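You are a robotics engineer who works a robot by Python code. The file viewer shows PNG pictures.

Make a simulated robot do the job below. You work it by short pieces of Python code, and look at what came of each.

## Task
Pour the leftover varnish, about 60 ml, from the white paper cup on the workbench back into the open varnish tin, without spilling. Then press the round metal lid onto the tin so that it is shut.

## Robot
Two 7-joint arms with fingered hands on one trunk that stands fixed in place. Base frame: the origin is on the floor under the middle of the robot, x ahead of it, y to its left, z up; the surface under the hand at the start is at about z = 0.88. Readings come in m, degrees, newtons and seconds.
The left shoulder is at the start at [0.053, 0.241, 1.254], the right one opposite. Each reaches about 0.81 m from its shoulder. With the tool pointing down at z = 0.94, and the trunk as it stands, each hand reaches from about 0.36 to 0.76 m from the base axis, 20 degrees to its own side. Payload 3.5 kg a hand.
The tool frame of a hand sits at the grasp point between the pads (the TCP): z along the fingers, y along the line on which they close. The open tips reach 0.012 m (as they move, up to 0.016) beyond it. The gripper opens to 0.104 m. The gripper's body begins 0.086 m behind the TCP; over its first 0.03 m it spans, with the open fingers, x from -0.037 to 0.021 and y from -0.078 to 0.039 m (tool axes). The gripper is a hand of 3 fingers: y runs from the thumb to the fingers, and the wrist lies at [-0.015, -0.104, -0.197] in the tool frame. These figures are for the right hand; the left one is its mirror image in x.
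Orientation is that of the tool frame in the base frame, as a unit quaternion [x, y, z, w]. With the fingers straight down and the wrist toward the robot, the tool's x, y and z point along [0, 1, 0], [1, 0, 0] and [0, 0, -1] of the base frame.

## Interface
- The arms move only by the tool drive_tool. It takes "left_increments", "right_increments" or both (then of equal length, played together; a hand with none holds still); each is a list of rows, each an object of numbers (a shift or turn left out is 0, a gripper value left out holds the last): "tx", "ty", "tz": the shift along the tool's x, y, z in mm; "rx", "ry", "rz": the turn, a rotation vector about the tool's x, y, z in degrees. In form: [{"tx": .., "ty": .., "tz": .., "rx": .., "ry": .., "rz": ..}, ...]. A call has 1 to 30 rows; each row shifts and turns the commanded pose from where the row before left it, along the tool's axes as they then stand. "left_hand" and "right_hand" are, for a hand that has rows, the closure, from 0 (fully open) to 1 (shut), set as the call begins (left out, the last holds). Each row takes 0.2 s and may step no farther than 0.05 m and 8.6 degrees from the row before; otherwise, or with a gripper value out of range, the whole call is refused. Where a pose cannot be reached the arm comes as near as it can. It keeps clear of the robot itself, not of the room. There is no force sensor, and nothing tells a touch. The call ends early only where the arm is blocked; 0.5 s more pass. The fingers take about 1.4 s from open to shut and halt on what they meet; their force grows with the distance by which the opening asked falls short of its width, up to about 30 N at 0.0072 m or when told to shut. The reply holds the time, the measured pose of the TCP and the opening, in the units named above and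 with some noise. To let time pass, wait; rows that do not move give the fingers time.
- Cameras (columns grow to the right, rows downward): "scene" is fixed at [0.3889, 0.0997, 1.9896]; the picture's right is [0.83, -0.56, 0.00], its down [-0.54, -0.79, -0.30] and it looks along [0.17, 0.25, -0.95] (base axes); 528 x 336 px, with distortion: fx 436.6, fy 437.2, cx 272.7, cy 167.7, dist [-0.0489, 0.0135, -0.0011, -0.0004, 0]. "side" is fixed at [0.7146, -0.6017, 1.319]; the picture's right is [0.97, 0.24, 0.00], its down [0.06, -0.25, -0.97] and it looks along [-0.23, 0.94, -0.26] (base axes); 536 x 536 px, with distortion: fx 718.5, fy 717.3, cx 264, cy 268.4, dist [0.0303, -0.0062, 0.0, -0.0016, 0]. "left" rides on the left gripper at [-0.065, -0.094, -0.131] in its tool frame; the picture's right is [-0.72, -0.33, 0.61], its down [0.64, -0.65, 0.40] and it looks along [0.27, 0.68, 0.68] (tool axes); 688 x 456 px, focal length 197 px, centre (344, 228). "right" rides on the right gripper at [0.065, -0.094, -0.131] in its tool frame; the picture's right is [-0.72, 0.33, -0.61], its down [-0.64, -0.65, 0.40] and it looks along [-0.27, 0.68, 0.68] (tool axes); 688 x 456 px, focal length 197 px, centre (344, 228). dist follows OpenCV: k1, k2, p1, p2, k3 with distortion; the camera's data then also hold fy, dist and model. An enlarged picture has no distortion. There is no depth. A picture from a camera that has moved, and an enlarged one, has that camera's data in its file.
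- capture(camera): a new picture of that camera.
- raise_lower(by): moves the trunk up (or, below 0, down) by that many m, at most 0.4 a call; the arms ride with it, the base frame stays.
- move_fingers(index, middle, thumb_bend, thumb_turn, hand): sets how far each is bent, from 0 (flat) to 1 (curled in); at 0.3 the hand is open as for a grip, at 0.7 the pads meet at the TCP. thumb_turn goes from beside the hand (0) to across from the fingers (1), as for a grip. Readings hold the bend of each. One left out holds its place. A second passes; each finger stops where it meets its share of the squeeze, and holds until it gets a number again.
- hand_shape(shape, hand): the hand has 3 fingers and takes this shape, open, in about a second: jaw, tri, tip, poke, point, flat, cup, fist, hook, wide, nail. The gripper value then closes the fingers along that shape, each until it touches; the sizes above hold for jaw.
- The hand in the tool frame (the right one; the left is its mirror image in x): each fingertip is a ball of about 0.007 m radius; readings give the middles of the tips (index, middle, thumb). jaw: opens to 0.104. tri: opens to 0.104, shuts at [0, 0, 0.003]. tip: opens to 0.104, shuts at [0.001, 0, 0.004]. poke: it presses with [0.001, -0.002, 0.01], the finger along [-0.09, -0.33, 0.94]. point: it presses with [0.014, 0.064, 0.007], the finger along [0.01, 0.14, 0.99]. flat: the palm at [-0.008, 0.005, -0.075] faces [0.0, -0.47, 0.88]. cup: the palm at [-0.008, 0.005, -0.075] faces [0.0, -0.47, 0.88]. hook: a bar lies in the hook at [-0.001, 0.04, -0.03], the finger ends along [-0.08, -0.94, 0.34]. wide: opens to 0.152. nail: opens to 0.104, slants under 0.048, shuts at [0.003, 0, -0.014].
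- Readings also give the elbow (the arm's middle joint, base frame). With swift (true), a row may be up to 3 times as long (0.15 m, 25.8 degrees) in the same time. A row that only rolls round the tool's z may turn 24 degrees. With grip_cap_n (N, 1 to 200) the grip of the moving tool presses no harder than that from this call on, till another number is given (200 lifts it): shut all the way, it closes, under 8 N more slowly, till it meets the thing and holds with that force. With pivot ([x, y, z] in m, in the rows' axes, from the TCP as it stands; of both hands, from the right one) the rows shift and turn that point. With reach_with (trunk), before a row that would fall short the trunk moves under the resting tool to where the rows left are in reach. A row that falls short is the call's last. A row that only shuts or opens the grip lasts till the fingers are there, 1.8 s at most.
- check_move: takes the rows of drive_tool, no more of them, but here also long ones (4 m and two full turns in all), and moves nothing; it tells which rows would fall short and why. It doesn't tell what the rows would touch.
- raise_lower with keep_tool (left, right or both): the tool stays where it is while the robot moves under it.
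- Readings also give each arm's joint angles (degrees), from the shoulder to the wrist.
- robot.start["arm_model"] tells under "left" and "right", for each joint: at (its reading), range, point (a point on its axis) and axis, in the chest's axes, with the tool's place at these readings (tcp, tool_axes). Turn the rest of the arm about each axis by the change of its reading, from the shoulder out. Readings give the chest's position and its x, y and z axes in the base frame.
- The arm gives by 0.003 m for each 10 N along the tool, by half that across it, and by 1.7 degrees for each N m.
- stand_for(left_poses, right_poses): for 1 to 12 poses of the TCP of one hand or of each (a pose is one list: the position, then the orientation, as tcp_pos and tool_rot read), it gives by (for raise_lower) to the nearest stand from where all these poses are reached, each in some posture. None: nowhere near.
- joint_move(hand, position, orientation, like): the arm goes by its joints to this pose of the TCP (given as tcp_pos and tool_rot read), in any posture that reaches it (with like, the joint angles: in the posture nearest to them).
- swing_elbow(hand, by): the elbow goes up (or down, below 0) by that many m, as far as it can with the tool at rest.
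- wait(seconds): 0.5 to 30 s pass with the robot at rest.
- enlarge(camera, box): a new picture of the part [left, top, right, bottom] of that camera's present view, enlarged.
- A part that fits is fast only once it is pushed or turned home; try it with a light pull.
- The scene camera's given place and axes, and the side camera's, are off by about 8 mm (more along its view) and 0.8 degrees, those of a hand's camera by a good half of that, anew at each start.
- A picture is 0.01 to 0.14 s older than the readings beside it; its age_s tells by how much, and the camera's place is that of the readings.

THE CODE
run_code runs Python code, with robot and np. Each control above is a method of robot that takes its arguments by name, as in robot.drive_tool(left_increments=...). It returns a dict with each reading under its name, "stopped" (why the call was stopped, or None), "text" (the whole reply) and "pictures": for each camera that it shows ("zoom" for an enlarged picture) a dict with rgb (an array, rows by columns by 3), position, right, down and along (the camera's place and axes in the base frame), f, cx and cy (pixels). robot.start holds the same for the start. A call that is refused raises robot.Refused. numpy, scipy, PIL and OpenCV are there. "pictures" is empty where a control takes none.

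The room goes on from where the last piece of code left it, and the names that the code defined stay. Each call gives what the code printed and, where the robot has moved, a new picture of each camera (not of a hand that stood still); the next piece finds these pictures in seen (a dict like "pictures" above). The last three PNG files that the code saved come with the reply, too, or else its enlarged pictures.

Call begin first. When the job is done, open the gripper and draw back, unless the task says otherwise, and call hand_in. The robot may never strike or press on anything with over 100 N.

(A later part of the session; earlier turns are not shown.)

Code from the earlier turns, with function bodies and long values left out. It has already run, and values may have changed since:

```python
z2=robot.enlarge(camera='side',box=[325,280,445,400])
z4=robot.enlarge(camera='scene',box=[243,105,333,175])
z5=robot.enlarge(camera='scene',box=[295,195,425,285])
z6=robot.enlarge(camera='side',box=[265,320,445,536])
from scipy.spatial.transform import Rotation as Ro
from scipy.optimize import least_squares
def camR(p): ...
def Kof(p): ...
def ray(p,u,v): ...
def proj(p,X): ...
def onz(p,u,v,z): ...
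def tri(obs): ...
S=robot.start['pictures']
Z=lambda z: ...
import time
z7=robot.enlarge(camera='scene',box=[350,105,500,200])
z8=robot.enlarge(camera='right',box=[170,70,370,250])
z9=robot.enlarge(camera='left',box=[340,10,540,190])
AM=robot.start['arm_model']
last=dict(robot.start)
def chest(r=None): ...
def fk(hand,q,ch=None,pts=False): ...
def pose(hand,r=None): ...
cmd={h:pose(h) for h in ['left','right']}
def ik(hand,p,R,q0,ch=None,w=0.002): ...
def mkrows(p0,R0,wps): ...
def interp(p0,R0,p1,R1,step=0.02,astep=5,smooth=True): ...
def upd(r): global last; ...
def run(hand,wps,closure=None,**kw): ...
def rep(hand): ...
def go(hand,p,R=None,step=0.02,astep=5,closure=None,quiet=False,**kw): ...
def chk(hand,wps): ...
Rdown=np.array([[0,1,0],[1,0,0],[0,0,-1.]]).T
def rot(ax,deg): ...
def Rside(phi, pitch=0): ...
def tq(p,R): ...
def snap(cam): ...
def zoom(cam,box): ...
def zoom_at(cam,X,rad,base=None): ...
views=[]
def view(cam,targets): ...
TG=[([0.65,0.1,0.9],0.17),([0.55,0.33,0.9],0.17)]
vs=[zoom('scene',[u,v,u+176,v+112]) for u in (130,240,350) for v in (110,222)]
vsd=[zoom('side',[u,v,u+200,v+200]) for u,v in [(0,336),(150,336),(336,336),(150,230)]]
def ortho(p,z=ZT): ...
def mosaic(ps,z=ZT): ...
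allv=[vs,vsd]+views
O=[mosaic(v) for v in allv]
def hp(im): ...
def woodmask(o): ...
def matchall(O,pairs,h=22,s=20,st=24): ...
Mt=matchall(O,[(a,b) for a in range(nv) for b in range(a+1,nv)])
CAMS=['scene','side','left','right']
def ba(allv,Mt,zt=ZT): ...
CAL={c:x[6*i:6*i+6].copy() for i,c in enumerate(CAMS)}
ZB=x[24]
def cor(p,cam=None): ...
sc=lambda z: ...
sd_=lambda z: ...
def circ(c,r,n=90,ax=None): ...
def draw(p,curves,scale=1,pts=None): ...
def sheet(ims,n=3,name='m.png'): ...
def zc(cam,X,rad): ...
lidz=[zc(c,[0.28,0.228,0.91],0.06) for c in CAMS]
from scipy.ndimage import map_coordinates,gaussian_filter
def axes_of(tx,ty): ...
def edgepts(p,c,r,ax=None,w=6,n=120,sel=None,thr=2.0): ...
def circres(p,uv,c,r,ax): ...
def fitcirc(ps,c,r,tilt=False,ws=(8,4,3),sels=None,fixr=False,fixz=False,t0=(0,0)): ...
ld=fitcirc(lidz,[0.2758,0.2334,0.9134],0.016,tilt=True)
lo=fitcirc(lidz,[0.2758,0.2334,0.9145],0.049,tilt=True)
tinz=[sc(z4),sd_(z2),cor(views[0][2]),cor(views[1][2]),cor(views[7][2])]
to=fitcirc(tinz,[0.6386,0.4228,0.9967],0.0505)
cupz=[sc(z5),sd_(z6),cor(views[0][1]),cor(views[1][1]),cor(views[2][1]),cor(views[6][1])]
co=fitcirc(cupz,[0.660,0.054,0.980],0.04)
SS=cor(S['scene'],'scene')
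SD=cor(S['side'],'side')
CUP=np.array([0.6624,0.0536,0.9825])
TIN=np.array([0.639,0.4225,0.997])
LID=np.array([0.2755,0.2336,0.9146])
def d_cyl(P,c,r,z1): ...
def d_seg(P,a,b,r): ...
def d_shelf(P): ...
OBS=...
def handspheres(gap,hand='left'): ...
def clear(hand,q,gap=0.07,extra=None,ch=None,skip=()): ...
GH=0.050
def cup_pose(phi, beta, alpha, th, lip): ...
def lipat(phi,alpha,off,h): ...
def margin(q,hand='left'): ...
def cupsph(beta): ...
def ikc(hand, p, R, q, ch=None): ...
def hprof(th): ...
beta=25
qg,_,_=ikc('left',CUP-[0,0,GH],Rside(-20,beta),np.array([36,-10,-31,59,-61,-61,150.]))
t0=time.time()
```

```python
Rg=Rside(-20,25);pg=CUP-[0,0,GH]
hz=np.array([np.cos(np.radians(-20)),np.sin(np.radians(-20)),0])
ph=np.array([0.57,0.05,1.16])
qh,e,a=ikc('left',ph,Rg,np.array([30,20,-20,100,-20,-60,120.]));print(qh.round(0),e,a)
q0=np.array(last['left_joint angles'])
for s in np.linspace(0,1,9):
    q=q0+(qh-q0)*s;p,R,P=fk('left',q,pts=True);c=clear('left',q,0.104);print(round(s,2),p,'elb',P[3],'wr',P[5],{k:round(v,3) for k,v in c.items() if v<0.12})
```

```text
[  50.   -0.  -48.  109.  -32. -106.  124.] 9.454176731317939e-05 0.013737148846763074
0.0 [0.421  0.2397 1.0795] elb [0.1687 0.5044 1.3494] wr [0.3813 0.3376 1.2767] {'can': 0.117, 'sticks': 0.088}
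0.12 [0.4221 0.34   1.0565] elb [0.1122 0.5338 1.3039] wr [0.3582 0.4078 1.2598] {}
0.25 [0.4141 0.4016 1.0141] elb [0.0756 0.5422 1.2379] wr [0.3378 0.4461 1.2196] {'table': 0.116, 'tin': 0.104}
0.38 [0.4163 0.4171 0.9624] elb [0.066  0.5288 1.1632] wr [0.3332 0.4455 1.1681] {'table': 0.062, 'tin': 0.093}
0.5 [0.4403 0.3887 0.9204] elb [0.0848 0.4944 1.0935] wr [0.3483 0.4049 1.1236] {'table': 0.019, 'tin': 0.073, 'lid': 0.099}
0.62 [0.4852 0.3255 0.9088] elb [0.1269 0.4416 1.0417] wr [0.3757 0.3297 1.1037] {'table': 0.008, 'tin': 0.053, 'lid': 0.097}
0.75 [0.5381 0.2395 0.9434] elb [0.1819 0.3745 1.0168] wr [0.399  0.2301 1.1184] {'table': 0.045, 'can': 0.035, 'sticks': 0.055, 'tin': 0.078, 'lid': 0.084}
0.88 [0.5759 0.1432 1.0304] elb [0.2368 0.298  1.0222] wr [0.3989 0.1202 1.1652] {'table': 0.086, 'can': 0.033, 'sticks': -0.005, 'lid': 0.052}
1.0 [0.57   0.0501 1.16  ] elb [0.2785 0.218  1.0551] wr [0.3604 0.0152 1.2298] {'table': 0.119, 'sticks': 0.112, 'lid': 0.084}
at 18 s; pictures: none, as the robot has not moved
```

```python
def sim(hand,wps,q=None,gap=0.104,extra=None,thr=0.08,step=0.05,astep=15,start=None,ch=None,every=1):
    q=np.array(last[hand+'_joint angles'] if q is None else q,float);p0,R0=start or cmd[hand];k=0
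    for p1,R1 in wps:
        p1=np.array(p1,float)
        for p,R in interp(p0,R0,p1,R1,step,astep,False):
            q,e,a=ikc(hand,p,R,q,ch);c=clear(hand,q,gap,extra,ch);P=fk(hand,q,ch,pts=True)[2];k+=1
            if k%every==0:print(p.round(3),q.round(0),'e',round(e,3),'elb',P[3].round(2),{k:round(v,3) for k,v in c.items() if v<thr})
        p0,R0=p1,R1
    return q
W=[([0.46,0.27,1.14],rot('z',-20)@rot('y',-20)@Rdown),([0.55,0.12,1.14],Rg),([0.57,0.05,1.10],Rg)]
sim('left',W)
chk('left',[(np.array(p),R) for p,R in W])
```

```text
[0.433 0.25  1.1  ] [-28. 111.  30. 125. 103. -33.  -4.] e 0.0 elb [0.14 0.52 1.34] {}
[0.447 0.26  1.12 ] [-23. 105.  29. 130.  80. -34.  24.] e 0.0 elb [0.12 0.53 1.32] {}
[0.46 0.27 1.14] [-23. 101.  31. 135.  58. -40.  51.] e 0.0 elb [0.11 0.53 1.31] {}
[0.473 0.249 1.14 ] [-32. 105.  36. 137.  39. -42.  82.] e 0.0 elb [0.13 0.53 1.32] {}
[0.486 0.227 1.14 ] [-40. 111.  40. 139.  23. -50. 111.] e 0.0 elb [0.16 0.52 1.33] {}
[0.499 0.206 1.14 ] [-48. 120.  44. 140.  16. -62. 135.] e 0.0 elb [0.2  0.49 1.34] {}
[0.511 0.184 1.14 ] [-57. 128.  52. 139.  15. -76. 151.] e 0.0 elb [0.24 0.47 1.33] {}
[0.524 0.163 1.14 ] [-63. 137.  57. 136.  18. -88. 167.] e 0.0 elb [0.28 0.43 1.33] {}
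[0.537 0.141 1.14 ] [-65. 142.  65. 130.  28. -91. 171.] e 0.013 elb [0.3  0.4  1.33] {}
[0.55 0.12 1.14] [-65. 146.  71. 122.  40. -90. 171.] e 0.03 elb [0.31 0.39 1.34] {}
[0.56  0.085 1.12 ] [-65. 146.  69. 120.  39. -82. 171.] e 0.044 elb [0.31 0.39 1.34] {}
[0.57 0.05 1.1 ] [-65. 146.  67. 119.  39. -75. 171.] e 0.064 elb [0.31 0.39 1.34] {}
left hand would fall short: row 2, 3 (row 2: joint 1, 7 at its end (1 is at the shoulder); short by 0.037 m and 20.0 degrees; another posture of the arm reaches the last pose; with reach_with the robot looks for a place from which the rows are in reach)
left fingertips at the last pose, as now bent (base frame): [[0.595, 0.102, 1.104], [0.59, 0.106, 1.088], [0.552, -0.006, 1.099]]
at 18 s; pictures: scene, side
```

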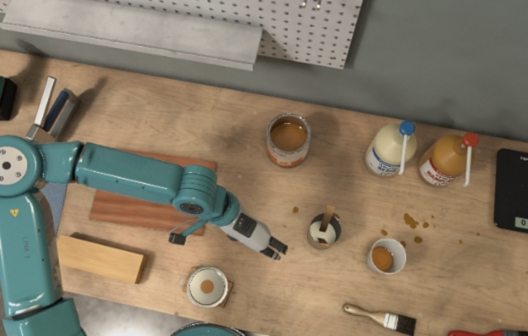

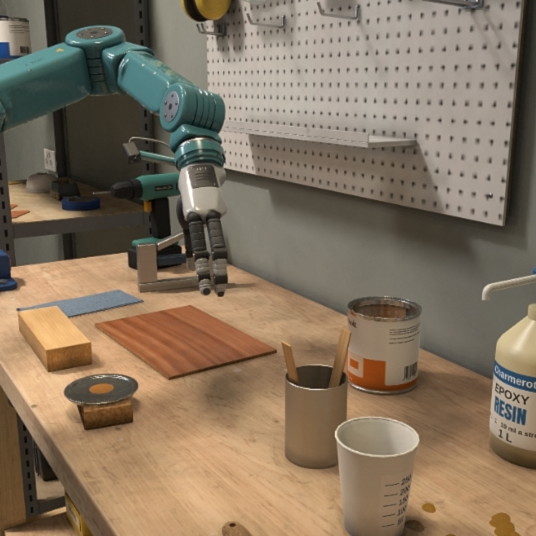

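```python
def selfmotion(hand,p,R,q,dz=-0.03,n=12,gap=0.104,extra=None,ch=None,thr=0.08):
    rg=np.array(AM[hand]['range'],float);z=fk(hand,q,ch,pts=True)[2][3][2]
    for i in range(n):
        z+=dz
        def f(y):
            pp,RR,P=fk(hand,y,ch,pts=True);return np.r_[(pp-p)*300,Ro.from_matrix(R.T@RR).as_rotvec()*60,(P[3][2]-z)*20,(y-q)*0.001]
        s=least_squares(f,np.clip(q,rg[:,0]+1.1,rg[:,1]-1.1),bounds=(rg[:,0]+1,rg[:,1]-1),max_nfev=30);q=s.x
        P=fk(hand,q,ch,pts=True)[2];print(q.round(0),P[3].round(3),{k:round(v,3) for k,v in clear(hand,q,gap,extra,ch).items() if v<thr})
    return q
Rc=cmd['left'][1];Rm=Rc@Ro.from_rotvec(Ro.from_matrix(Rc.T@Rg).as_rotvec()*0.55).as_matrix();print(Rm)
pm=np.array([0.55,0.27,1.13])
q=sim('left',[(pm,Rm)]);print()
q=selfmotion('left',pm,Rm,q,n=9);print()
q=sim('left',[([0.58,0.17,1.14],Rg),([0.57,0.04,1.10],Rg),(pg-hz*0.09+[0,-0.015,0.05],Rg),(pg,Rg)],q=q,start=(pm,Rm))
```

```text
[[ 0.0386  0.9139  0.4042]
 [ 0.8281  0.1971 -0.5248]
 [-0.5593  0.3549 -0.7491]]
[0.442 0.245 1.088] [-36. 113.  34. 118. 118. -33. -19.] e 0.0 elb [0.16 0.51 1.34] {}
[0.463 0.25  1.097] [-34. 111.  31. 117. 117. -26. -10.] e 0.0 elb [0.15 0.52 1.34] {}
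[0.485 0.255 1.105] [-31. 112.  26. 117. 112. -17.   4.] e 0.0 elb [0.15 0.52 1.34] {}
[0.507 0.26  1.113] [-32. 111.  26. 117.  84. -11.  40.] e 0.0 elb [0.15 0.52 1.34] {}
[0.528 0.265 1.122] [-46. 106.  41. 118.  52. -17.  77.] e 0.0 elb [0.15 0.52 1.3 ] {}
[0.55 0.27 1.13] [-52. 107.  48. 118.  28. -23. 109.] e 0.0 elb [0.15 0.52 1.3 ] {}

[-65. 104.  63. 118.  35. -25. 100.] [0.151 0.526 1.277] {}
[-65. 104.  63. 118.  35. -25. 100.] [0.151 0.526 1.277] {}
[-65. 104.  63. 118.  35. -25. 100.] [0.151 0.526 1.277] {}
[-65. 104.  63. 118.  35. -25. 100.] [0.151 0.526 1.277] {}
[-65. 104.  63. 118.  35. -25. 100.] [0.151 0.526 1.277] {}
[-65. 104.  63. 118.  34. -25. 100.] [0.151 0.527 1.277] {}
[-65. 104.  63. 118.  34. -25. 100.] [0.151 0.527 1.277] {}
[-65. 104.  63. 118.  34. -25. 100.] [0.151 0.527 1.277] {}
[-65. 104.  63. 118.  34. -25. 100.] [0.151 0.527 1.277] {}

[0.556 0.25  1.132] [-61. 110.  55. 124.  14. -38. 132.] e 0.0 elb [0.17 0.52 1.29] {}
[0.562 0.23  1.134] [-60. 118.  51. 127.   9. -54. 153.] e 0.0 elb [0.21 0.5  1.31] {'sticks': 0.08}
[0.568 0.21  1.136] [-62. 128.  53. 128.  11. -70. 168.] e 0.0 elb [0.25 0.47 1.32] {'sticks': 0.074}
[0.574 0.19  1.138] [-65. 134.  61. 125.  22. -80. 171.] e 0.009 elb [0.27 0.44 1.32] {}
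[0.58 0.17 1.14] [-65. 140.  67. 119.  35. -85. 171.] e 0.022 elb [0.29 0.41 1.33] {}
[0.577 0.127 1.127] [-65. 146.  67. 117.  39. -84. 171.] e 0.03 elb [0.31 0.39 1.34] {}
[0.573 0.083 1.113] [-65. 146.  67. 118.  39. -79. 171.] e 0.047 elb [0.31 0.39 1.34] {}
[0.57 0.04 1.1 ] [-65. 146.  67. 119.  39. -74. 171.] e 0.068 elb [0.31 0.39 1.34] {}
[0.573 0.05  1.061] [-65. 146.  62. 117.  39. -69. 171.] e 0.073 elb [0.31 0.39 1.33] {'sticks': 0.061}
[0.575 0.06  1.022] [-65. 146.  58. 115.  39. -64. 171.] e 0.081 elb [0.31 0.39 1.33] {'can': 0.069, 'sticks': 0.037}
[0.578 0.069 0.982] [-65. 146.  53. 113.  40. -59. 171.] e 0.091 elb [0.31 0.39 1.33] {'can': 0.038, 'sticks': 0.012}
[0.62  0.061 0.958] [-65. 146.  50. 108.  40. -50. 171.] e 0.116 elb [0.31 0.39 1.33] {'can': 0.028, 'sticks': -0.008}
[0.662 0.054 0.932] [-65. 146.  48. 103.  40. -44. 171.] e 0.149 elb [0.31 0.39 1.33] {'can': 0.031, 'sticks': -0.007}
at 18 s; pictures: none, as the robot has not moved
```

```python
pm=np.array([0.42,0.45,1.14]);Rm=rot('z',-10)@rot('y',-10)@Rdown
q=sim('left',[(pm,Rm)],every=2);print()
q=selfmotion('left',pm,Rm,q,n=6);print()
q=sim('left',[([0.52,0.33,1.14],rot('x',30)@Rside(-35,30)),([0.58,0.17,1.14],Rg),([0.57,0.04,1.10],Rg),(pg-hz*0.09+[0,-0.015,0.05],Rg),(pg,Rg)],q=q,start=(pm,Rm))
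```

```text
[0.42  0.324 1.104] [-19.  94.  30. 122. 100. -52.  -8.] e 0.0 elb [0.09 0.54 1.28] {}
[0.42  0.408 1.128] [-15.  76.  41. 120.  86. -69.   3.] e 0.0 elb [0.05 0.54 1.2 ] {}

[ -1.  67.  38. 118.  77. -81.   5.] [0.065 0.524 1.151] {}
[ 10.  60.  34. 118.  72. -89.   3.] [0.088 0.509 1.121] {}
[  20.   51.   32.  118.   66. -100.   -1.] [0.122 0.485 1.091] {}
[  32.   38.   35.  118.   55. -114.  -10.] [0.176 0.44  1.064] {}
[  32.   38.   35.  118.   55. -114.  -10.] [0.176 0.439 1.064] {}
[  32.   38.   35.  119.   55. -114.  -10.] [0.176 0.439 1.063] {}

[0.44  0.426 1.14 ] [  25.   38.   32.  124.   53. -103.    5.] e 0.0 elb [0.15 0.44 1.05] {}
[0.46  0.402 1.14 ] [ 21.  37.  28. 129.  46. -93.  21.] e 0.0 elb [0.14 0.43 1.04] {}
[0.48  0.378 1.14 ] [ 19.  34.  22. 134.  34. -88.  35.] e 0.0 elb [0.14 0.42 1.03] {}
[0.5   0.354 1.14 ] [ 20.  27.  14. 136.  18. -86.  47.] e 0.0 elb [0.15 0.39 1.01] {'table': 0.072}
[0.52 0.33 1.14] [ 22.  19.   5. 136.  -1. -84.  57.] e 0.0 elb [0.16 0.34 0.99] {'table': 0.056, 'lid': 0.064}
[0.535 0.29  1.14 ] [ 24.  12.  -1. 134. -11. -85.  65.] e 0.0 elb [0.18 0.3  0.99] {'table': 0.051, 'lid': 0.035}
[0.55 0.25 1.14] [ 27.   6.  -8. 131. -20. -85.  75.] e 0.0 elb [0.19 0.27 0.99] {'table': 0.051, 'lid': 0.021}
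[0.565 0.21  1.14 ] [ 29.   1. -14. 127. -27. -85.  86.] e 0.0 elb [0.2  0.24 0.99] {'table': 0.054, 'lid': 0.02}
[0.58 0.17 1.14] [ 31.  -3. -20. 121. -34. -85.  99.] e 0.0 elb [0.21 0.22 1.  ] {'table': 0.061, 'sticks': 0.078, 'lid': 0.026}
[0.577 0.127 1.127] [ 31.  -4. -28. 117. -39. -87. 106.] e 0.0 elb [0.21 0.21 1.  ] {'table': 0.061, 'sticks': 0.071, 'lid': 0.027}
[0.573 0.083 1.113] [ 32.  -6. -35. 112. -43. -88. 113.] e 0.0 elb [0.21 0.19 1.  ] {'table': 0.064, 'sticks': 0.061, 'lid': 0.03}
[0.57 0.04 1.1 ] [ 33.  -9. -41. 106. -47. -90. 119.] e 0.0 elb [0.21 0.18 1.01] {'table': 0.07, 'sticks': 0.063, 'lid': 0.037}
[0.573 0.05  1.061] [ 30.  -5. -42. 104. -46. -85. 125.] e 0.0 elb [0.2  0.2  0.99] {'table': 0.058, 'can': 0.07, 'sticks': 0.026, 'lid': 0.026}
[0.575 0.06  1.022] [ 27.  -2. -42. 101. -47. -80. 130.] e 0.0 elb [0.18 0.21 0.98] {'table': 0.049, 'can': 0.033, 'sticks': 0.003, 'lid': 0.02}
[0.578 0.069 0.982] [ 24.  -0. -42.  97. -48. -75. 135.] e 0.0 elb [0.17 0.22 0.98] {'table': 0.042, 'can': 0.002, 'sticks': 0.002, 'lid': 0.019}
[0.62  0.061 0.958] [ 30.  -3. -41.  82. -48. -69. 141.] e 0.0 elb [0.2  0.21 0.99] {'table': 0.055, 'can': 0.006, 'sticks': 0.023, 'lid': 0.023}
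[0.662 0.054 0.932] [ 38.  -6. -41.  64. -49. -62. 150.] e 0.0 elb [0.23 0.19 1.02] {'table': 0.03, 'can': 0.027, 'sticks': 0.039, 'lid': 0.046}
at 18 s; pictures: none, as the robot has not moved
```

```python
r=chk('left',[(pm,Rm)])
go('left',pm,Rm,step=0.03,astep=6)
ez=last['left_elbow'][2]
r=upd(robot.swing_elbow(hand='left',by=float(1.13-ez)));print(r['text']);rep('left')
```

```text
every row is in reach
left fingertips at the last pose, as now bent (base frame): [[0.476, 0.434, 1.147], [0.481, 0.451, 1.146], [0.364, 0.46, 1.128]]
left t 20.9 pos [0.4209 0.4488 1.1397] err mm [ 0.9 -1.2 -0.3] rot err [-0.09  0.07 -0.03] gap 0.1037 q [-11.2, 71.3, 43.2, 118.3, 79.7, -74.3, 6.6] elbow [0.0521, 0.532, 1.1736]
clock: 21.9
left_tcp_pos: [0.4208, 0.4483, 1.1394]
left_tool_rot: [0.764, 0.64, 0.055, 0.067]
left_finger_gap: 0.1037
left_shape: jaw
left_bend: [0.3, 0.3, 0.3, 0.97]
left_fingertips: [[-0.0049, 0.0576, 0.0028], [0.0114, 0.0598, 0.0043], [-0.0006, -0.0595, 0.0015]]
left_joint angles: [4.9, 64.0, 35.0, 118.3, 74.9, -84.4, 4.4]
left_elbow: [0.0744, 0.5198, 1.1362]
right_tcp_pos: [0.3997, -0.3016, 1.199]
right_tool_rot: [0.497, 0.863, 0.079, 0.043]
right_finger_gap: 0.1036
right_shape: jaw
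right_bend: [0.3, 0.3, 0.3, 0.97]
right_fingertips: [[0.006, 0.0576, 0.0027], [-0.0117, 0.0596, 0.0036], [-0.0004, -0.059, 0.0022]]
right_joint angles: [101.5, 89.0, -69.4, 129.0, -82.6, 64.3, -166.4]
right_elbow: [0.083, -0.5419, 1.2681]
trunk travel left (down, up): [-0.35, 0.404]
chest position: [0.0312, 0.0, 1.2556]
chest axes: [[0.9959, 0.0, -0.0905], [0.0, 1.0, 0.0], [0.0905, 0.0, 0.9959]]
left t 21.9 pos [0.4208 0.4483 1.1394] err mm [ 0.8 -1.7 -0.6] rot err [-0.09  0.08 -0.1 ] gap 0.1037 q [4.9, 64.0, 35.0, 118.3, 74.9, -84.4, 4.4] elbow [0.0744, 0.5198, 1.1362]
at 22 s; pictures: scene, left, side
```

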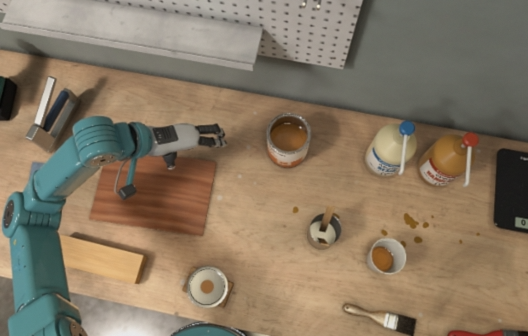

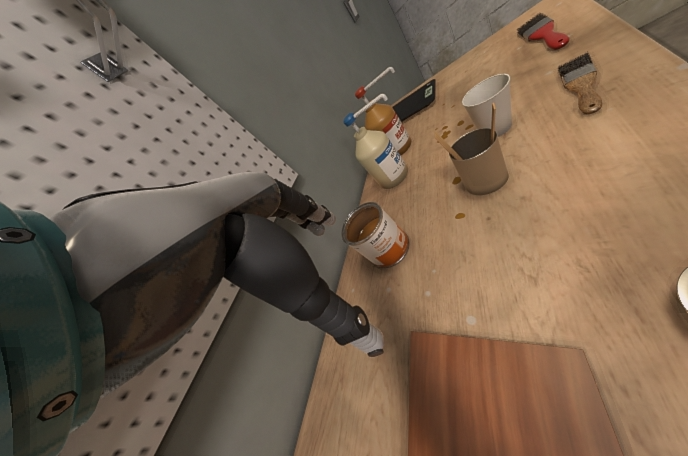

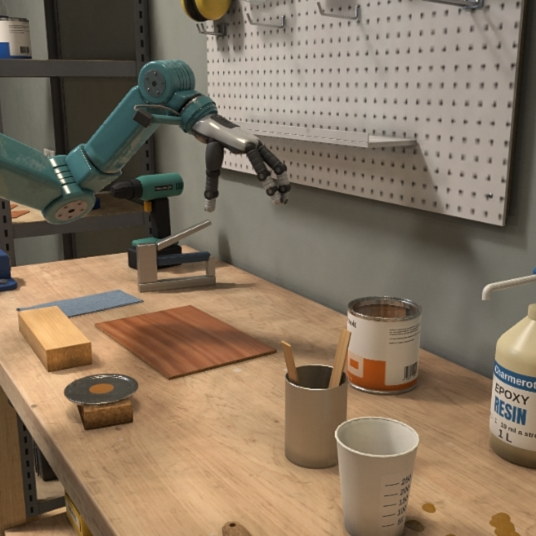

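```python
def sync(hand,t=0.5):
    upd(robot.wait(seconds=t));cmd[hand]=pose(hand)
def cl(hand,gap=None,extra=None,thr=0.08):
    print({k:round(v,3) for k,v in clear(hand,np.array(last[hand+'_joint angles']),gap or last[hand+'_finger_gap'],extra).items() if v<thr})
sync('left');view('left',TG)
W=[(np.array([0.53,0.34,1.15]),rot('x',35)@Rside(-35,30)),(np.array([0.60,0.22,1.15]),Rside(-25,25))]
r=chk('left',W)
if 'every row' in r['text']:
    go('left',*W[0],step=0.025,astep=6);cl('left');sync('left');view('left',TG)
```

```text
every row is in reach
left fingertips at the last pose, as now bent (base frame): [[0.629, 0.272, 1.155], [0.624, 0.276, 1.139], [0.577, 0.167, 1.149]]
left t 26.0 pos [0.5288 0.3413 1.1509] err mm [-1.2  1.3  0.9] rot err [ 0.19 -0.2   0.3 ] gap 0.1037 q [24.2, 35.2, -2.7, 134.2, 1.4, -83.2, 69.3] elbow [0.1598, 0.4107, 1.0282]
{}
at 27 s; pictures: scene, left, side, 106_zoom.png, 111_zoom.png, 112_zoom.png
```

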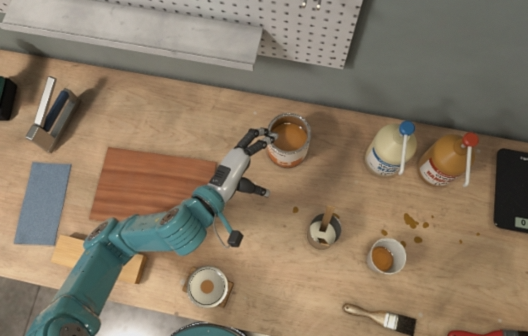

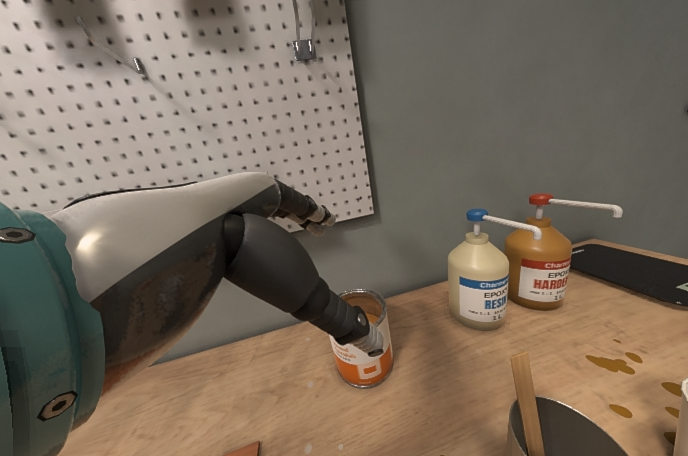

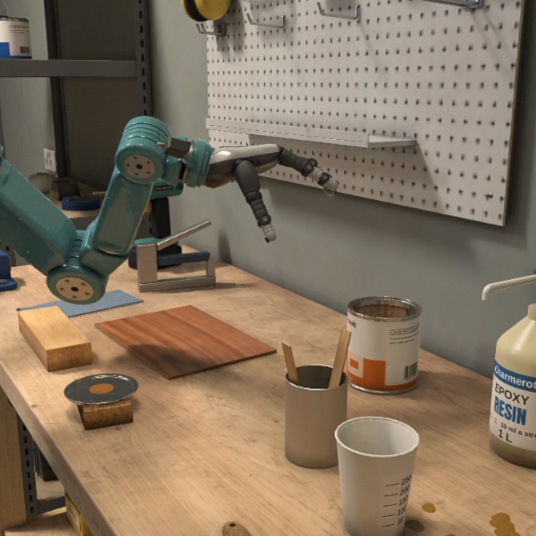

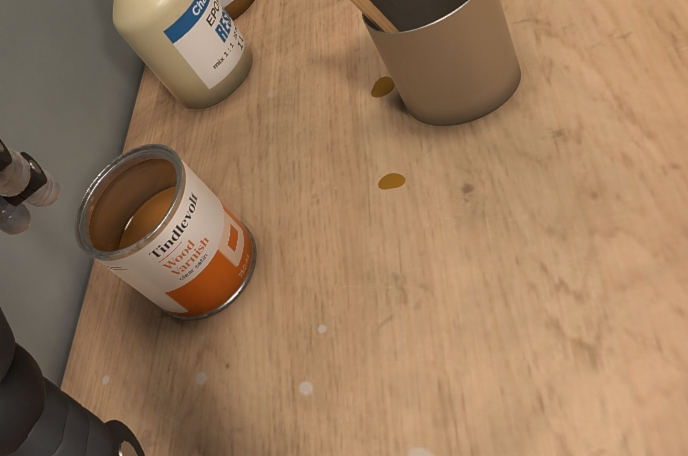

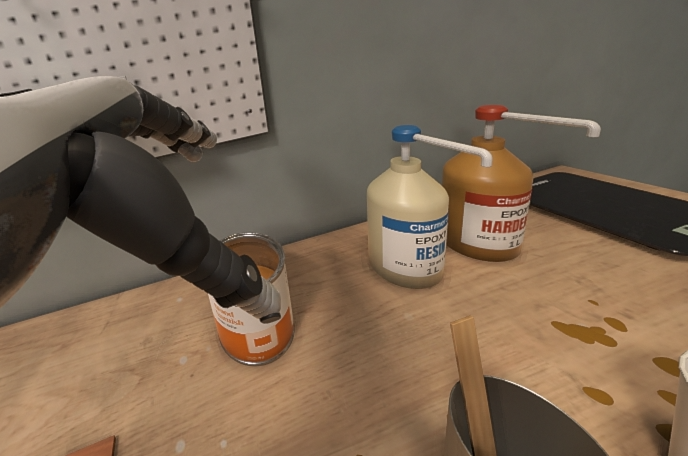

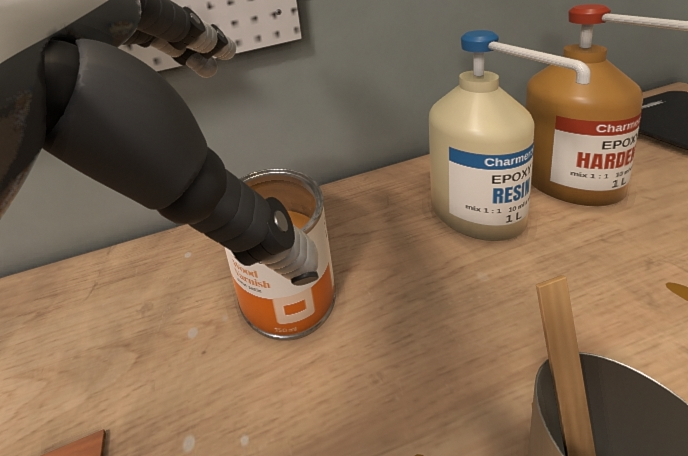

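```python
upd(robot.swing_elbow(hand='left',by=0.06));sync('left');rep('left')
W=[(np.array([0.61,0.20,1.14]),Rside(-25,25))]
sim('left',W)
r=chk('left',W)
if 'every row' in r['text']:
    go('left',*W[0],step=0.025,astep=6);cl('left');sync('left');view('left',[([0.7,0.1,0.9],0.17),([0.65,0.33,0.9],0.17)])
sheet([views[-1][1]['rgb']],1)
```

```text
left t 27.9 pos [0.5288 0.3415 1.1509] err mm [0. 0. 0.] rot err [0. 0. 0.] gap 0.1037 q [27.2, 50.7, -12.7, 134.3, 5.1, -82.4, 86.0] elbow [0.1518, 0.4706, 1.0819]
[0.549 0.306 1.148] [ 32.  41. -17. 131.   0. -86.  91.] e 0.0 elb [0.18 0.43 1.06] {}
[0.569 0.271 1.145] [ 36.  33. -21. 127.  -4. -87.  97.] e 0.0 elb [0.21 0.4  1.04] {}
[0.59  0.235 1.143] [ 37.  24. -23. 123. -10. -87. 103.] e 0.0 elb [0.22 0.35 1.03] {'lid': 0.076}
[0.61 0.2  1.14] [ 38.  15. -23. 117. -15. -84. 109.] e 0.0 elb [0.23 0.31 1.02] {'lid': 0.051}
every row is in reach
left fingertips at the last pose, as now bent (base frame): [[0.64, 0.25, 1.144], [0.635, 0.254, 1.128], [0.587, 0.146, 1.139]]
left t 30.4 pos [0.6092 0.201  1.1401] err mm [-0.8  1.   0.1] rot err [ 0.11  0.27 -0.45] gap 0.1037 q [38.5, 16.4, -23.6, 116.9, -13.4, -84.5, 109.9] elbow [0.2358, 0.3146, 1.023]
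{'lid': 0.055}
at 31 s; pictures: scene, left, side, m.png
```

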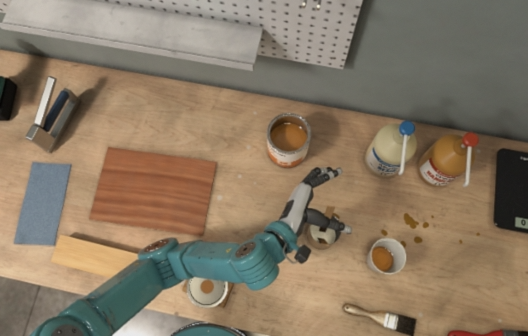

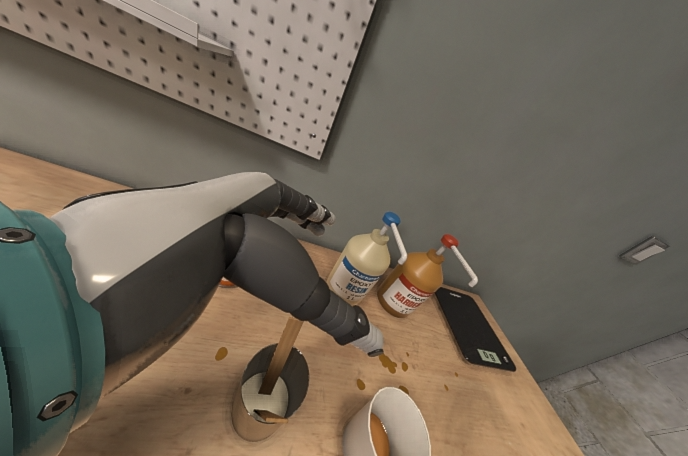

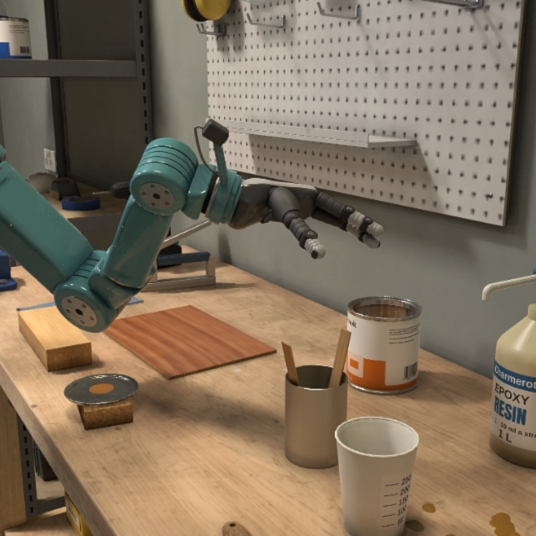

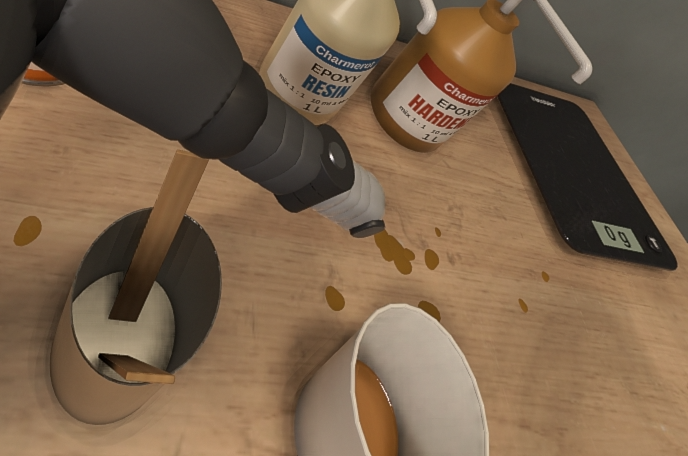

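```python
def recal():
    global allv,O,Mt,CAL,ZB
    n0=len(O);allv=[vs,vsd]+views
    O+=[mosaic(v) for v in allv[n0:]];nv=len(allv)
    M2=matchall(O,[(a,b) for b in range(n0,nv) for a in range(b)])
    if len(M2):Mt=np.vstack([Mt,M2])
    print([int(((Mt[:,0]==i)|(Mt[:,1]==i)).sum()) for i in range(nv)])
    x,e,sd=ba(allv,Mt);print('median',np.median(e),'z',x[24],sd[24])
    for i,c in enumerate(CAMS):print(c,x[6*i:6*i+3]*1000,np.degrees(x[6*i+3:6*i+6]),'sd',sd[6*i:6*i+3]*1000)
    CAL={c:x[6*i:6*i+6].copy() for i,c in enumerate(CAMS)};ZB=x[24]
recal()
cupz=[sc(z5),sd_(z6),cor(views[0][1]),cor(views[1][1]),cor(views[2][1]),cor(views[6][1]),cor(views[-1][1])]
co=fitcirc(cupz,[0.6624,0.0536,0.9825],0.04,ws=(5,3))
q=np.array(last['left_joint angles']);q=selfmotion('left',*cmd['left'],q,dz=0.02,n=2)
q=sim('left',[([0.64,0.06,1.10],Rg),(pg+[0,0,0.1],Rg),(pg,Rg)],q=q)
```

```text
[1989, 1421, 2471, 3039, 2524, 2244, 2386, 2388, 2561, 1647, 1899, 1564, 2674, 962, 339]
median 0.00030803930913810956 z 0.8810818731683131 0.0007804337407446367
scene [ -3.6248 -10.9356   5.1205] [-0.2748 -0.582  -0.3842] sd [1.2385 1.8302 1.0085]
side [-5.1874 -2.1076  7.7242] [ 0.2137 -0.0851  0.1571] sd [0.8894 0.6887 1.0525]
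left [4.8037 2.4286 4.5069] [ 0.2007  0.0963 -0.4765] sd [0.3595 0.4393 0.5923]
right [-6.1289 -2.8317  0.4973] [-0.615  -0.3306  0.3306] sd [0.5578 0.5094 0.6498]
c [0.6622 0.0533 0.9826] r 0.04 tilt [0. 0.] n [120, 116, 116, 119, 120, 114, 67] med mm 0.5
[ 42.  24. -30. 117.  -9. -86. 118.] [0.242 0.348 1.043] {}
[ 46.  29. -37. 117.  -6. -87. 125.] [0.249 0.371 1.063] {}
[0.617 0.166 1.13 ] [ 46.  21. -39. 113. -13. -89. 125.] e 0.0 elb [0.26 0.33 1.05] {'sticks': 0.072}
[0.624 0.131 1.12 ] [ 47.  14. -41. 107. -20. -89. 125.] e 0.0 elb [0.27 0.29 1.04] {'sticks': 0.069, 'lid': 0.073}
[0.632 0.095 1.11 ] [ 47.   7. -43. 101. -26. -89. 127.] e 0.0 elb [0.27 0.26 1.04] {'sticks': 0.072, 'lid': 0.073}
[0.64 0.06 1.1 ] [ 49.   1. -46.  93. -30. -88. 131.] e 0.0 elb [0.28 0.22 1.05] {'sticks': 0.076, 'lid': 0.078}
[0.651 0.057 1.066] [ 47.  -0. -45.  87. -33. -83. 134.] e 0.0 elb [0.27 0.22 1.04] {'sticks': 0.052, 'lid': 0.069}
[0.662 0.054 1.032] [ 45.  -1. -45.  80. -36. -77. 138.] e 0.0 elb [0.26 0.21 1.04] {'can': 0.063, 'sticks': 0.037, 'lid': 0.065}
[0.662 0.054 0.982] [ 42.  -2. -46.  73. -40. -71. 145.] e 0.0 elb [0.25 0.21 1.02] {'can': 0.032, 'sticks': 0.03, 'lid': 0.054}
[0.662 0.054 0.932] [ 40.  -3. -47.  64. -45. -65. 152.] e 0.0 elb [0.24 0.2  1.02] {'table': 0.03, 'can': 0.027, 'sticks': 0.039, 'lid': 0.048}
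at 31 s; pictures: none, as the robot has not moved
```

```python
CUP=np.array([0.6622,0.0534,0.9825]);pg=CUP-[0,0,GH]
upd(robot.swing_elbow(hand='left',by=0.04));sync('left');rep('left')
W=[(np.array([0.64,0.06,1.10]),Rg),(pg+[0,0,0.09],Rg),(pg,Rg)]
r=chk('left',W)
if 'every row' in r['text']:
    go('left',*W[0],step=0.025);go('left',*W[1],step=0.015);upd(robot.wait(seconds=0.5));rep('left');cl('left')
    ps=[zc(c,CUP,0.09) for c in CAMS]
    tips=lambda h:pose(h)[0]+np.array(last[h+'_fingertips'])@pose(h)[1].T
    sheet([draw(p,[circ(CUP,0.04),tips('left')]) for p in ps],2)
```

```text
left t 32.3 pos [0.6088 0.201  1.1404] err mm [0. 0. 0.] rot err [0. 0. 0.] gap 0.1037 q [46.4, 28.9, -36.8, 117.0, -6.4, -87.2, 125.2] elbow [0.2486, 0.3696, 1.0639]
every row is in reach
left fingertips at the last pose, as now bent (base frame): [[0.689, 0.105, 0.936], [0.683, 0.108, 0.92], [0.646, -0.004, 0.931]]
left t 34.4 pos [0.6427 0.0581 1.1006] err mm [ 2.7 -1.9  0.6] rot err [-0.13  0.   -0.17] gap 0.1037 q [52.4, 3.9, -50.4, 92.2, -25.8, -90.2, 135.3] elbow [0.2874, 0.2382, 1.0621]
left t 36.4 pos [0.6639 0.053  1.0229] err mm [ 1.7 -0.4  0.4] rot err [0.01 0.04 0.07] gap 0.1037 q [49.8, 2.6, -54.5, 78.4, -29.5, -79.9, 146.3] elbow [0.2775, 0.2317, 1.0525]
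left t 36.9 pos [0.6639 0.0528 1.0232] err mm [ 1.7 -0.6  0.7] rot err [0.01 0.04 0.07] gap 0.1037 q [49.8, 2.6, -54.5, 78.4, -29.5, -79.9, 146.2] elbow [0.2775, 0.2317, 1.0525]
{'can': 0.056, 'sticks': 0.034, 'lid': 0.078}
at 37 s; pictures: scene, left, side, m.png
```

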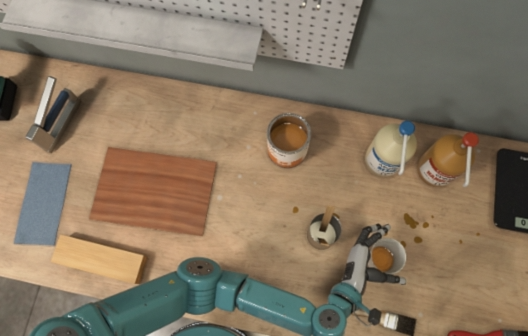

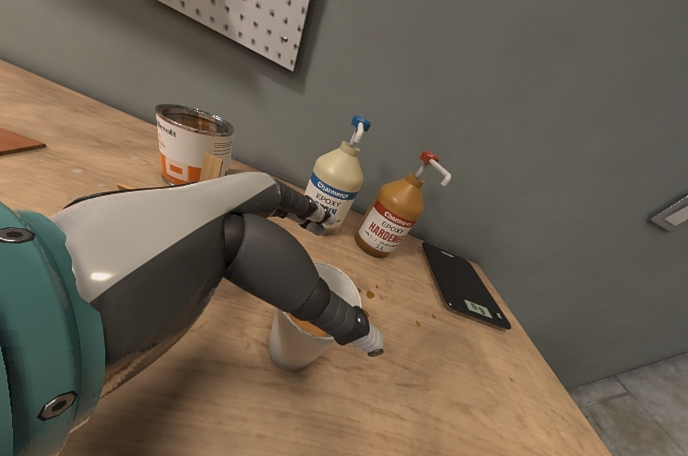

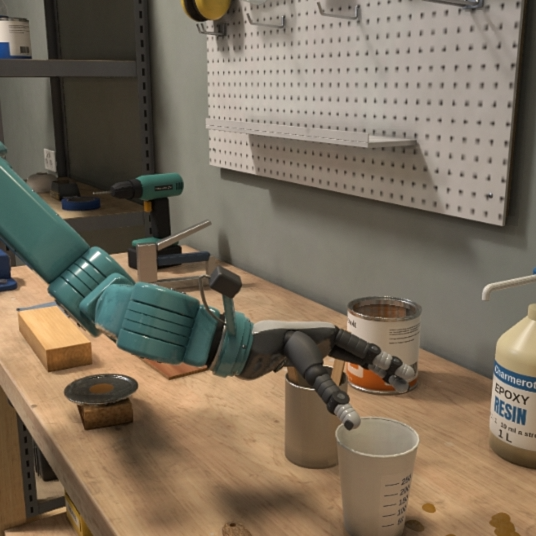

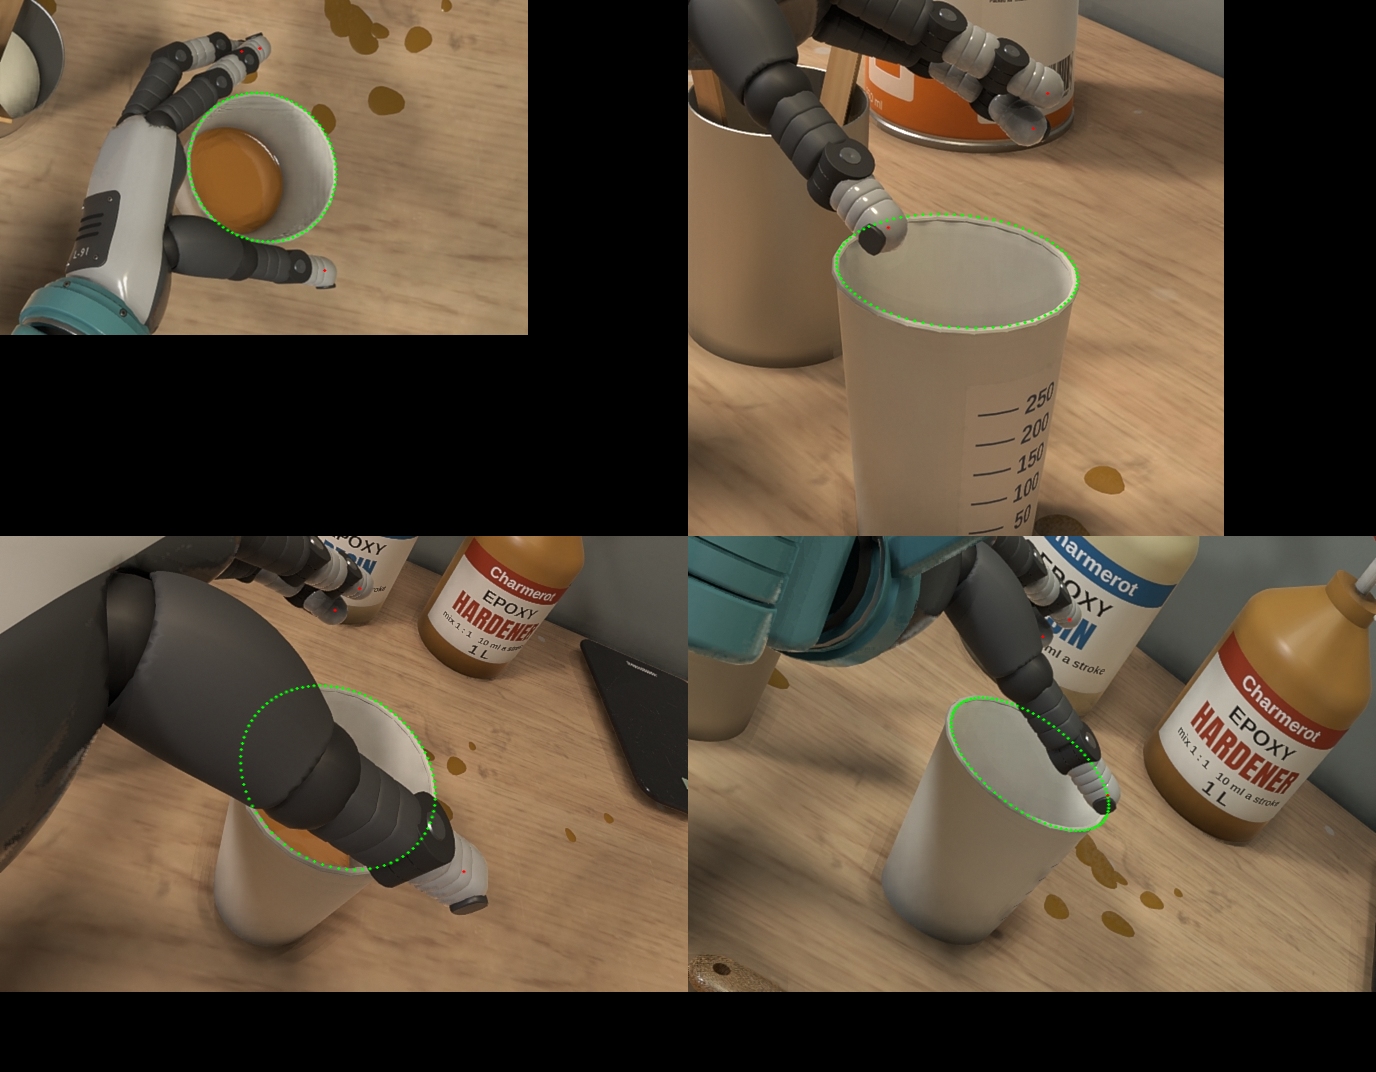

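```python
p=zc('scene',[0.64,0.05,1.03],0.07)
sheet([draw(p,[circ([CUP[0],CUP[1],1.025],0.041),circ([CUP[0],CUP[1],1.05],0.041),tips('left')],2)],1)
```

```text
at 37 s; pictures: m.png
```

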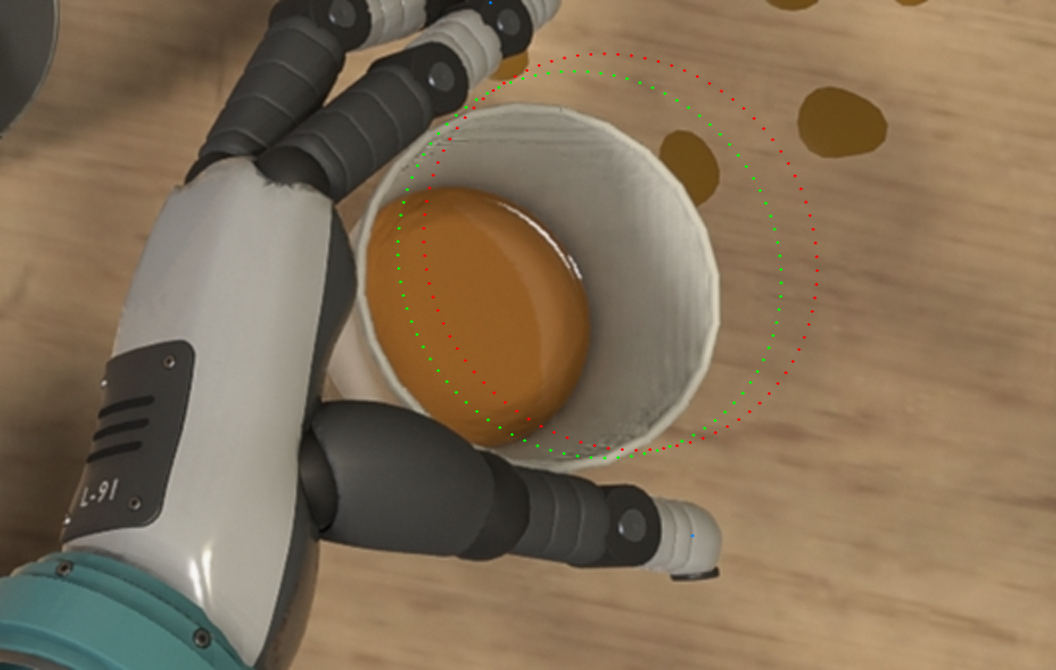

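```python
sync('left')
go('left',pg+[0,0,0.09]-hz*0.012,Rg,step=0.01)
go('left',pg+[0,0,0.04]-hz*0.012,Rg,step=0.008);cl('left')
go('left',pg-hz*0.010,Rg,step=0.008);cl('left')
upd(robot.wait(seconds=0.5));rep('left')
ps=[zc(c,pg,0.085) for c in CAMS]
sheet([draw(p,[circ(CUP,0.04),tips('left')]) for p in ps],2)
```

```text
left t 38.4 pos [0.6511 0.0588 1.0226] err mm [0.1763 1.2958 0.1   ] rot err [0.01 0.04 0.07] gap 0.1037 q [47.8, 4.3, -54.5, 82.8, -30.0, -81.6, 145.5] elbow [0.2704, 0.2386, 1.0423]
left t 40.6 pos [0.6508 0.0572 0.9708] err mm [-0.1237 -0.3042 -1.7   ] rot err [-0.05  0.05  0.16] gap 0.1037 q [44.7, 3.0, -55.7, 75.3, -34.1, -75.7, 151.6] elbow [0.256, 0.2352, 1.0297]
{'table': 0.067, 'can': 0.021, 'sticks': 0.027, 'lid': 0.059}
left t 42.4 pos [0.6525 0.0562 0.9309] err mm [-0.3031 -0.6202 -1.6   ] rot err [0.01 0.04 0.07] gap 0.1037 q [43.9, 1.6, -57.8, 67.1, -36.7, -71.0, 158.2] elbow [0.2508, 0.2246, 1.0299]
{'table': 0.027, 'can': 0.022, 'sticks': 0.037, 'lid': 0.056}
left t 42.9 pos [0.6525 0.0564 0.931 ] err mm [-0.3031 -0.4202 -1.5   ] rot err [0.01 0.04 0.07] gap 0.1037 q [43.9, 1.6, -57.8, 67.2, -36.7, -71.1, 158.2] elbow [0.2527, 0.2258, 1.0304]
at 43 s; pictures: scene, left, side, m.png
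```

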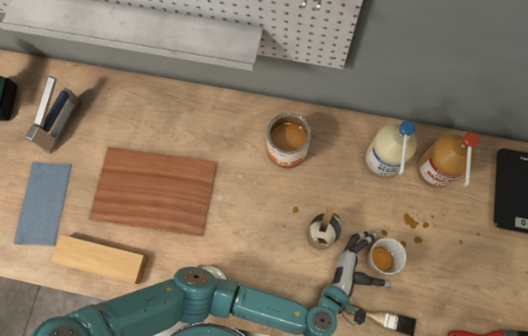

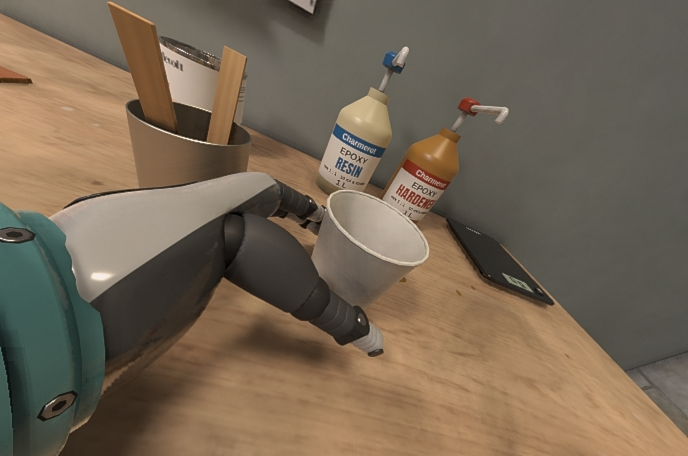

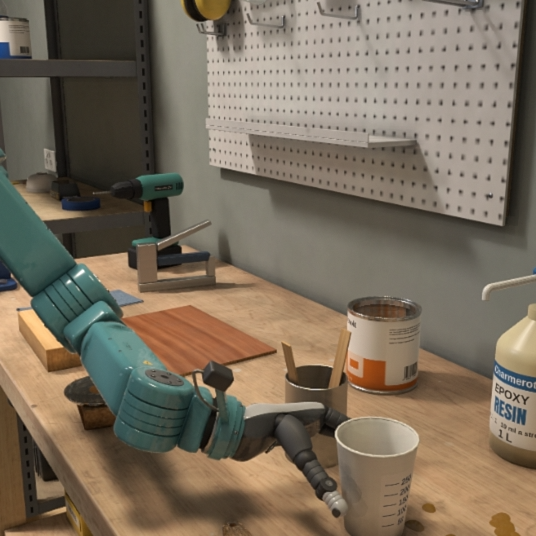

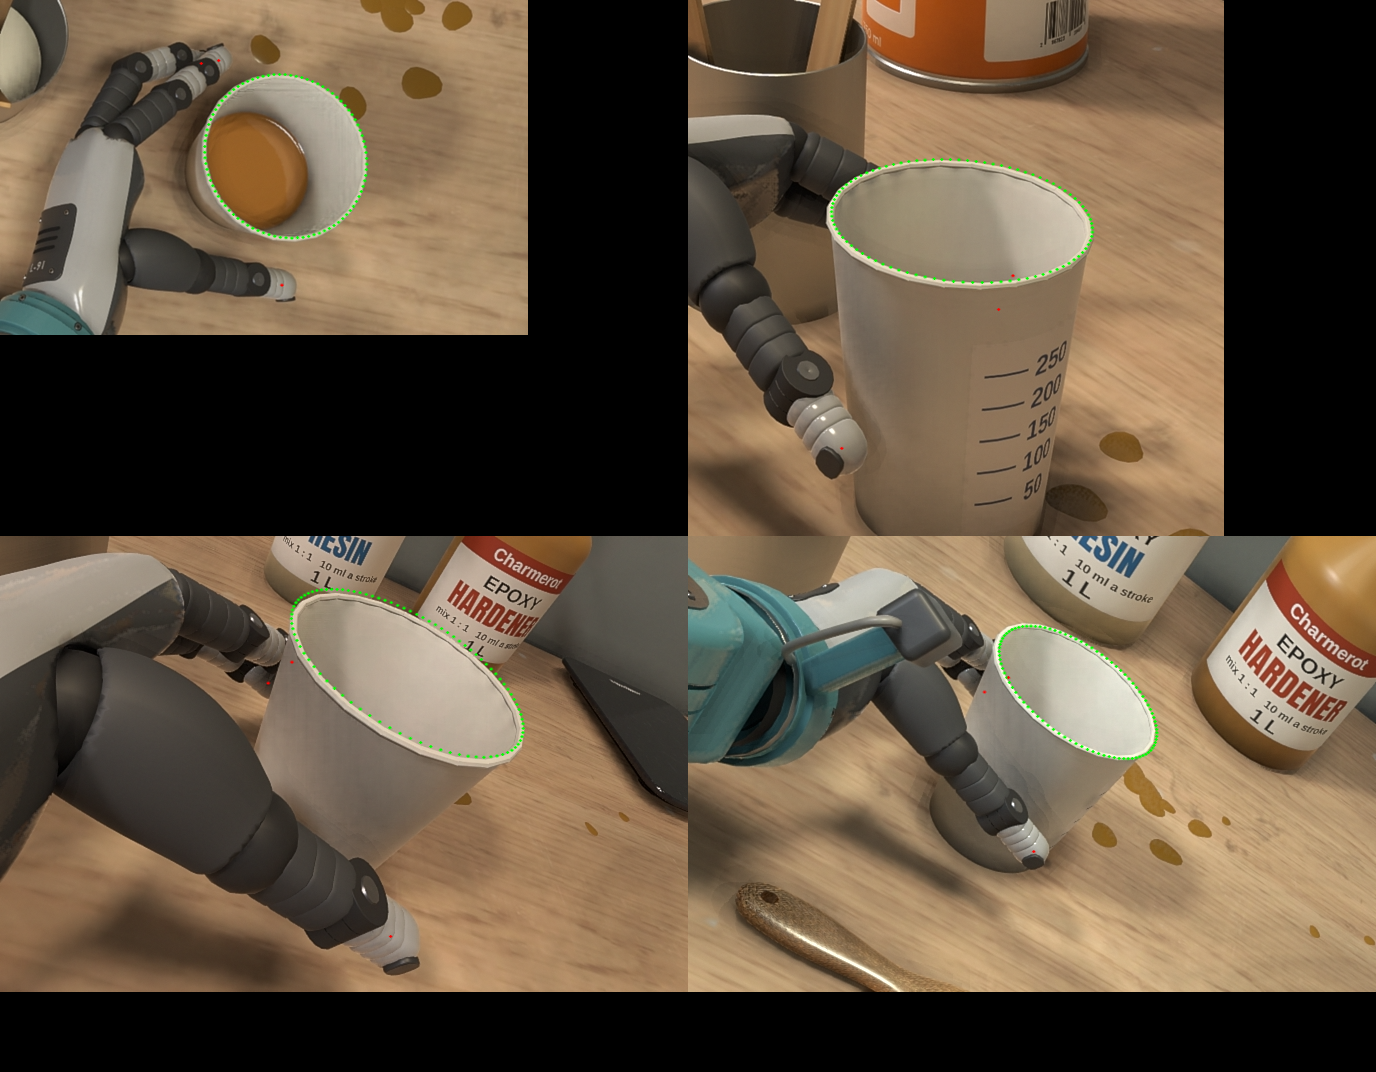

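```python
go('left',pg+hz*0.001+[0,0,0.001],Rg,step=0.005)
def grip(hand,c,n=1,**kw):
    r=upd(robot.drive_tool(**{hand+'_increments':[{}]*n,hand+'_hand':c},**kw))
    print('gap',last[hand+'_finger_gap'],'bend',last[hand+'_bend'],'tips',last[hand+'_fingertips'],r['stopped']);return r
grip('left',0.22,grip_cap_n=5)
grip('left',1.0,grip_cap_n=5)
upd(robot.wait(seconds=1));rep('left');print(last['left_fingertips'])
ps=[zc(c,pg+[0,0,0.015],0.075) for c in CAMS]
sheet([draw(p,[circ(CUP,0.04),tips('left')]) for p in ps],2)
```

```text
left t 44.2 pos [0.6632 0.0534 0.9317] err mm [ 0.0603  0.342  -1.8   ] rot err [0.01 0.04 0.07] gap 0.1037 q [45.5, -0.1, -57.4, 63.2, -36.7, -69.3, 158.8] elbow [0.2616, 0.2151, 1.0331]
gap 0.0814 bend [0.39, 0.39, 0.39, 0.99] tips [[-0.0061, 0.047, 0.0037], [0.0112, 0.0486, 0.0043], [0.0003, -0.047, 0.0033]] None
gap 0.069 bend [0.47, 0.45, 0.41, 0.99] tips [[-0.0055, 0.0368, 0.0044], [0.0104, 0.0395, 0.0038], [0.0002, -0.0442, 0.004]] None
left t 47.8 pos [0.6633 0.0535 0.9316] err mm [ 0.1603  0.442  -1.9   ] rot err [0.01 0.04 0.07] gap 0.0621 q [45.5, -0.1, -57.4, 63.1, -36.7, -69.3, 158.8] elbow [0.2616, 0.2151, 1.0331]
[[-0.0059, 0.0355, 0.0033], [0.0114, 0.0357, 0.0045], [-0.0001, -0.0412, 0.0026]]
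at 48 s; pictures: scene, left, side, m.png
```

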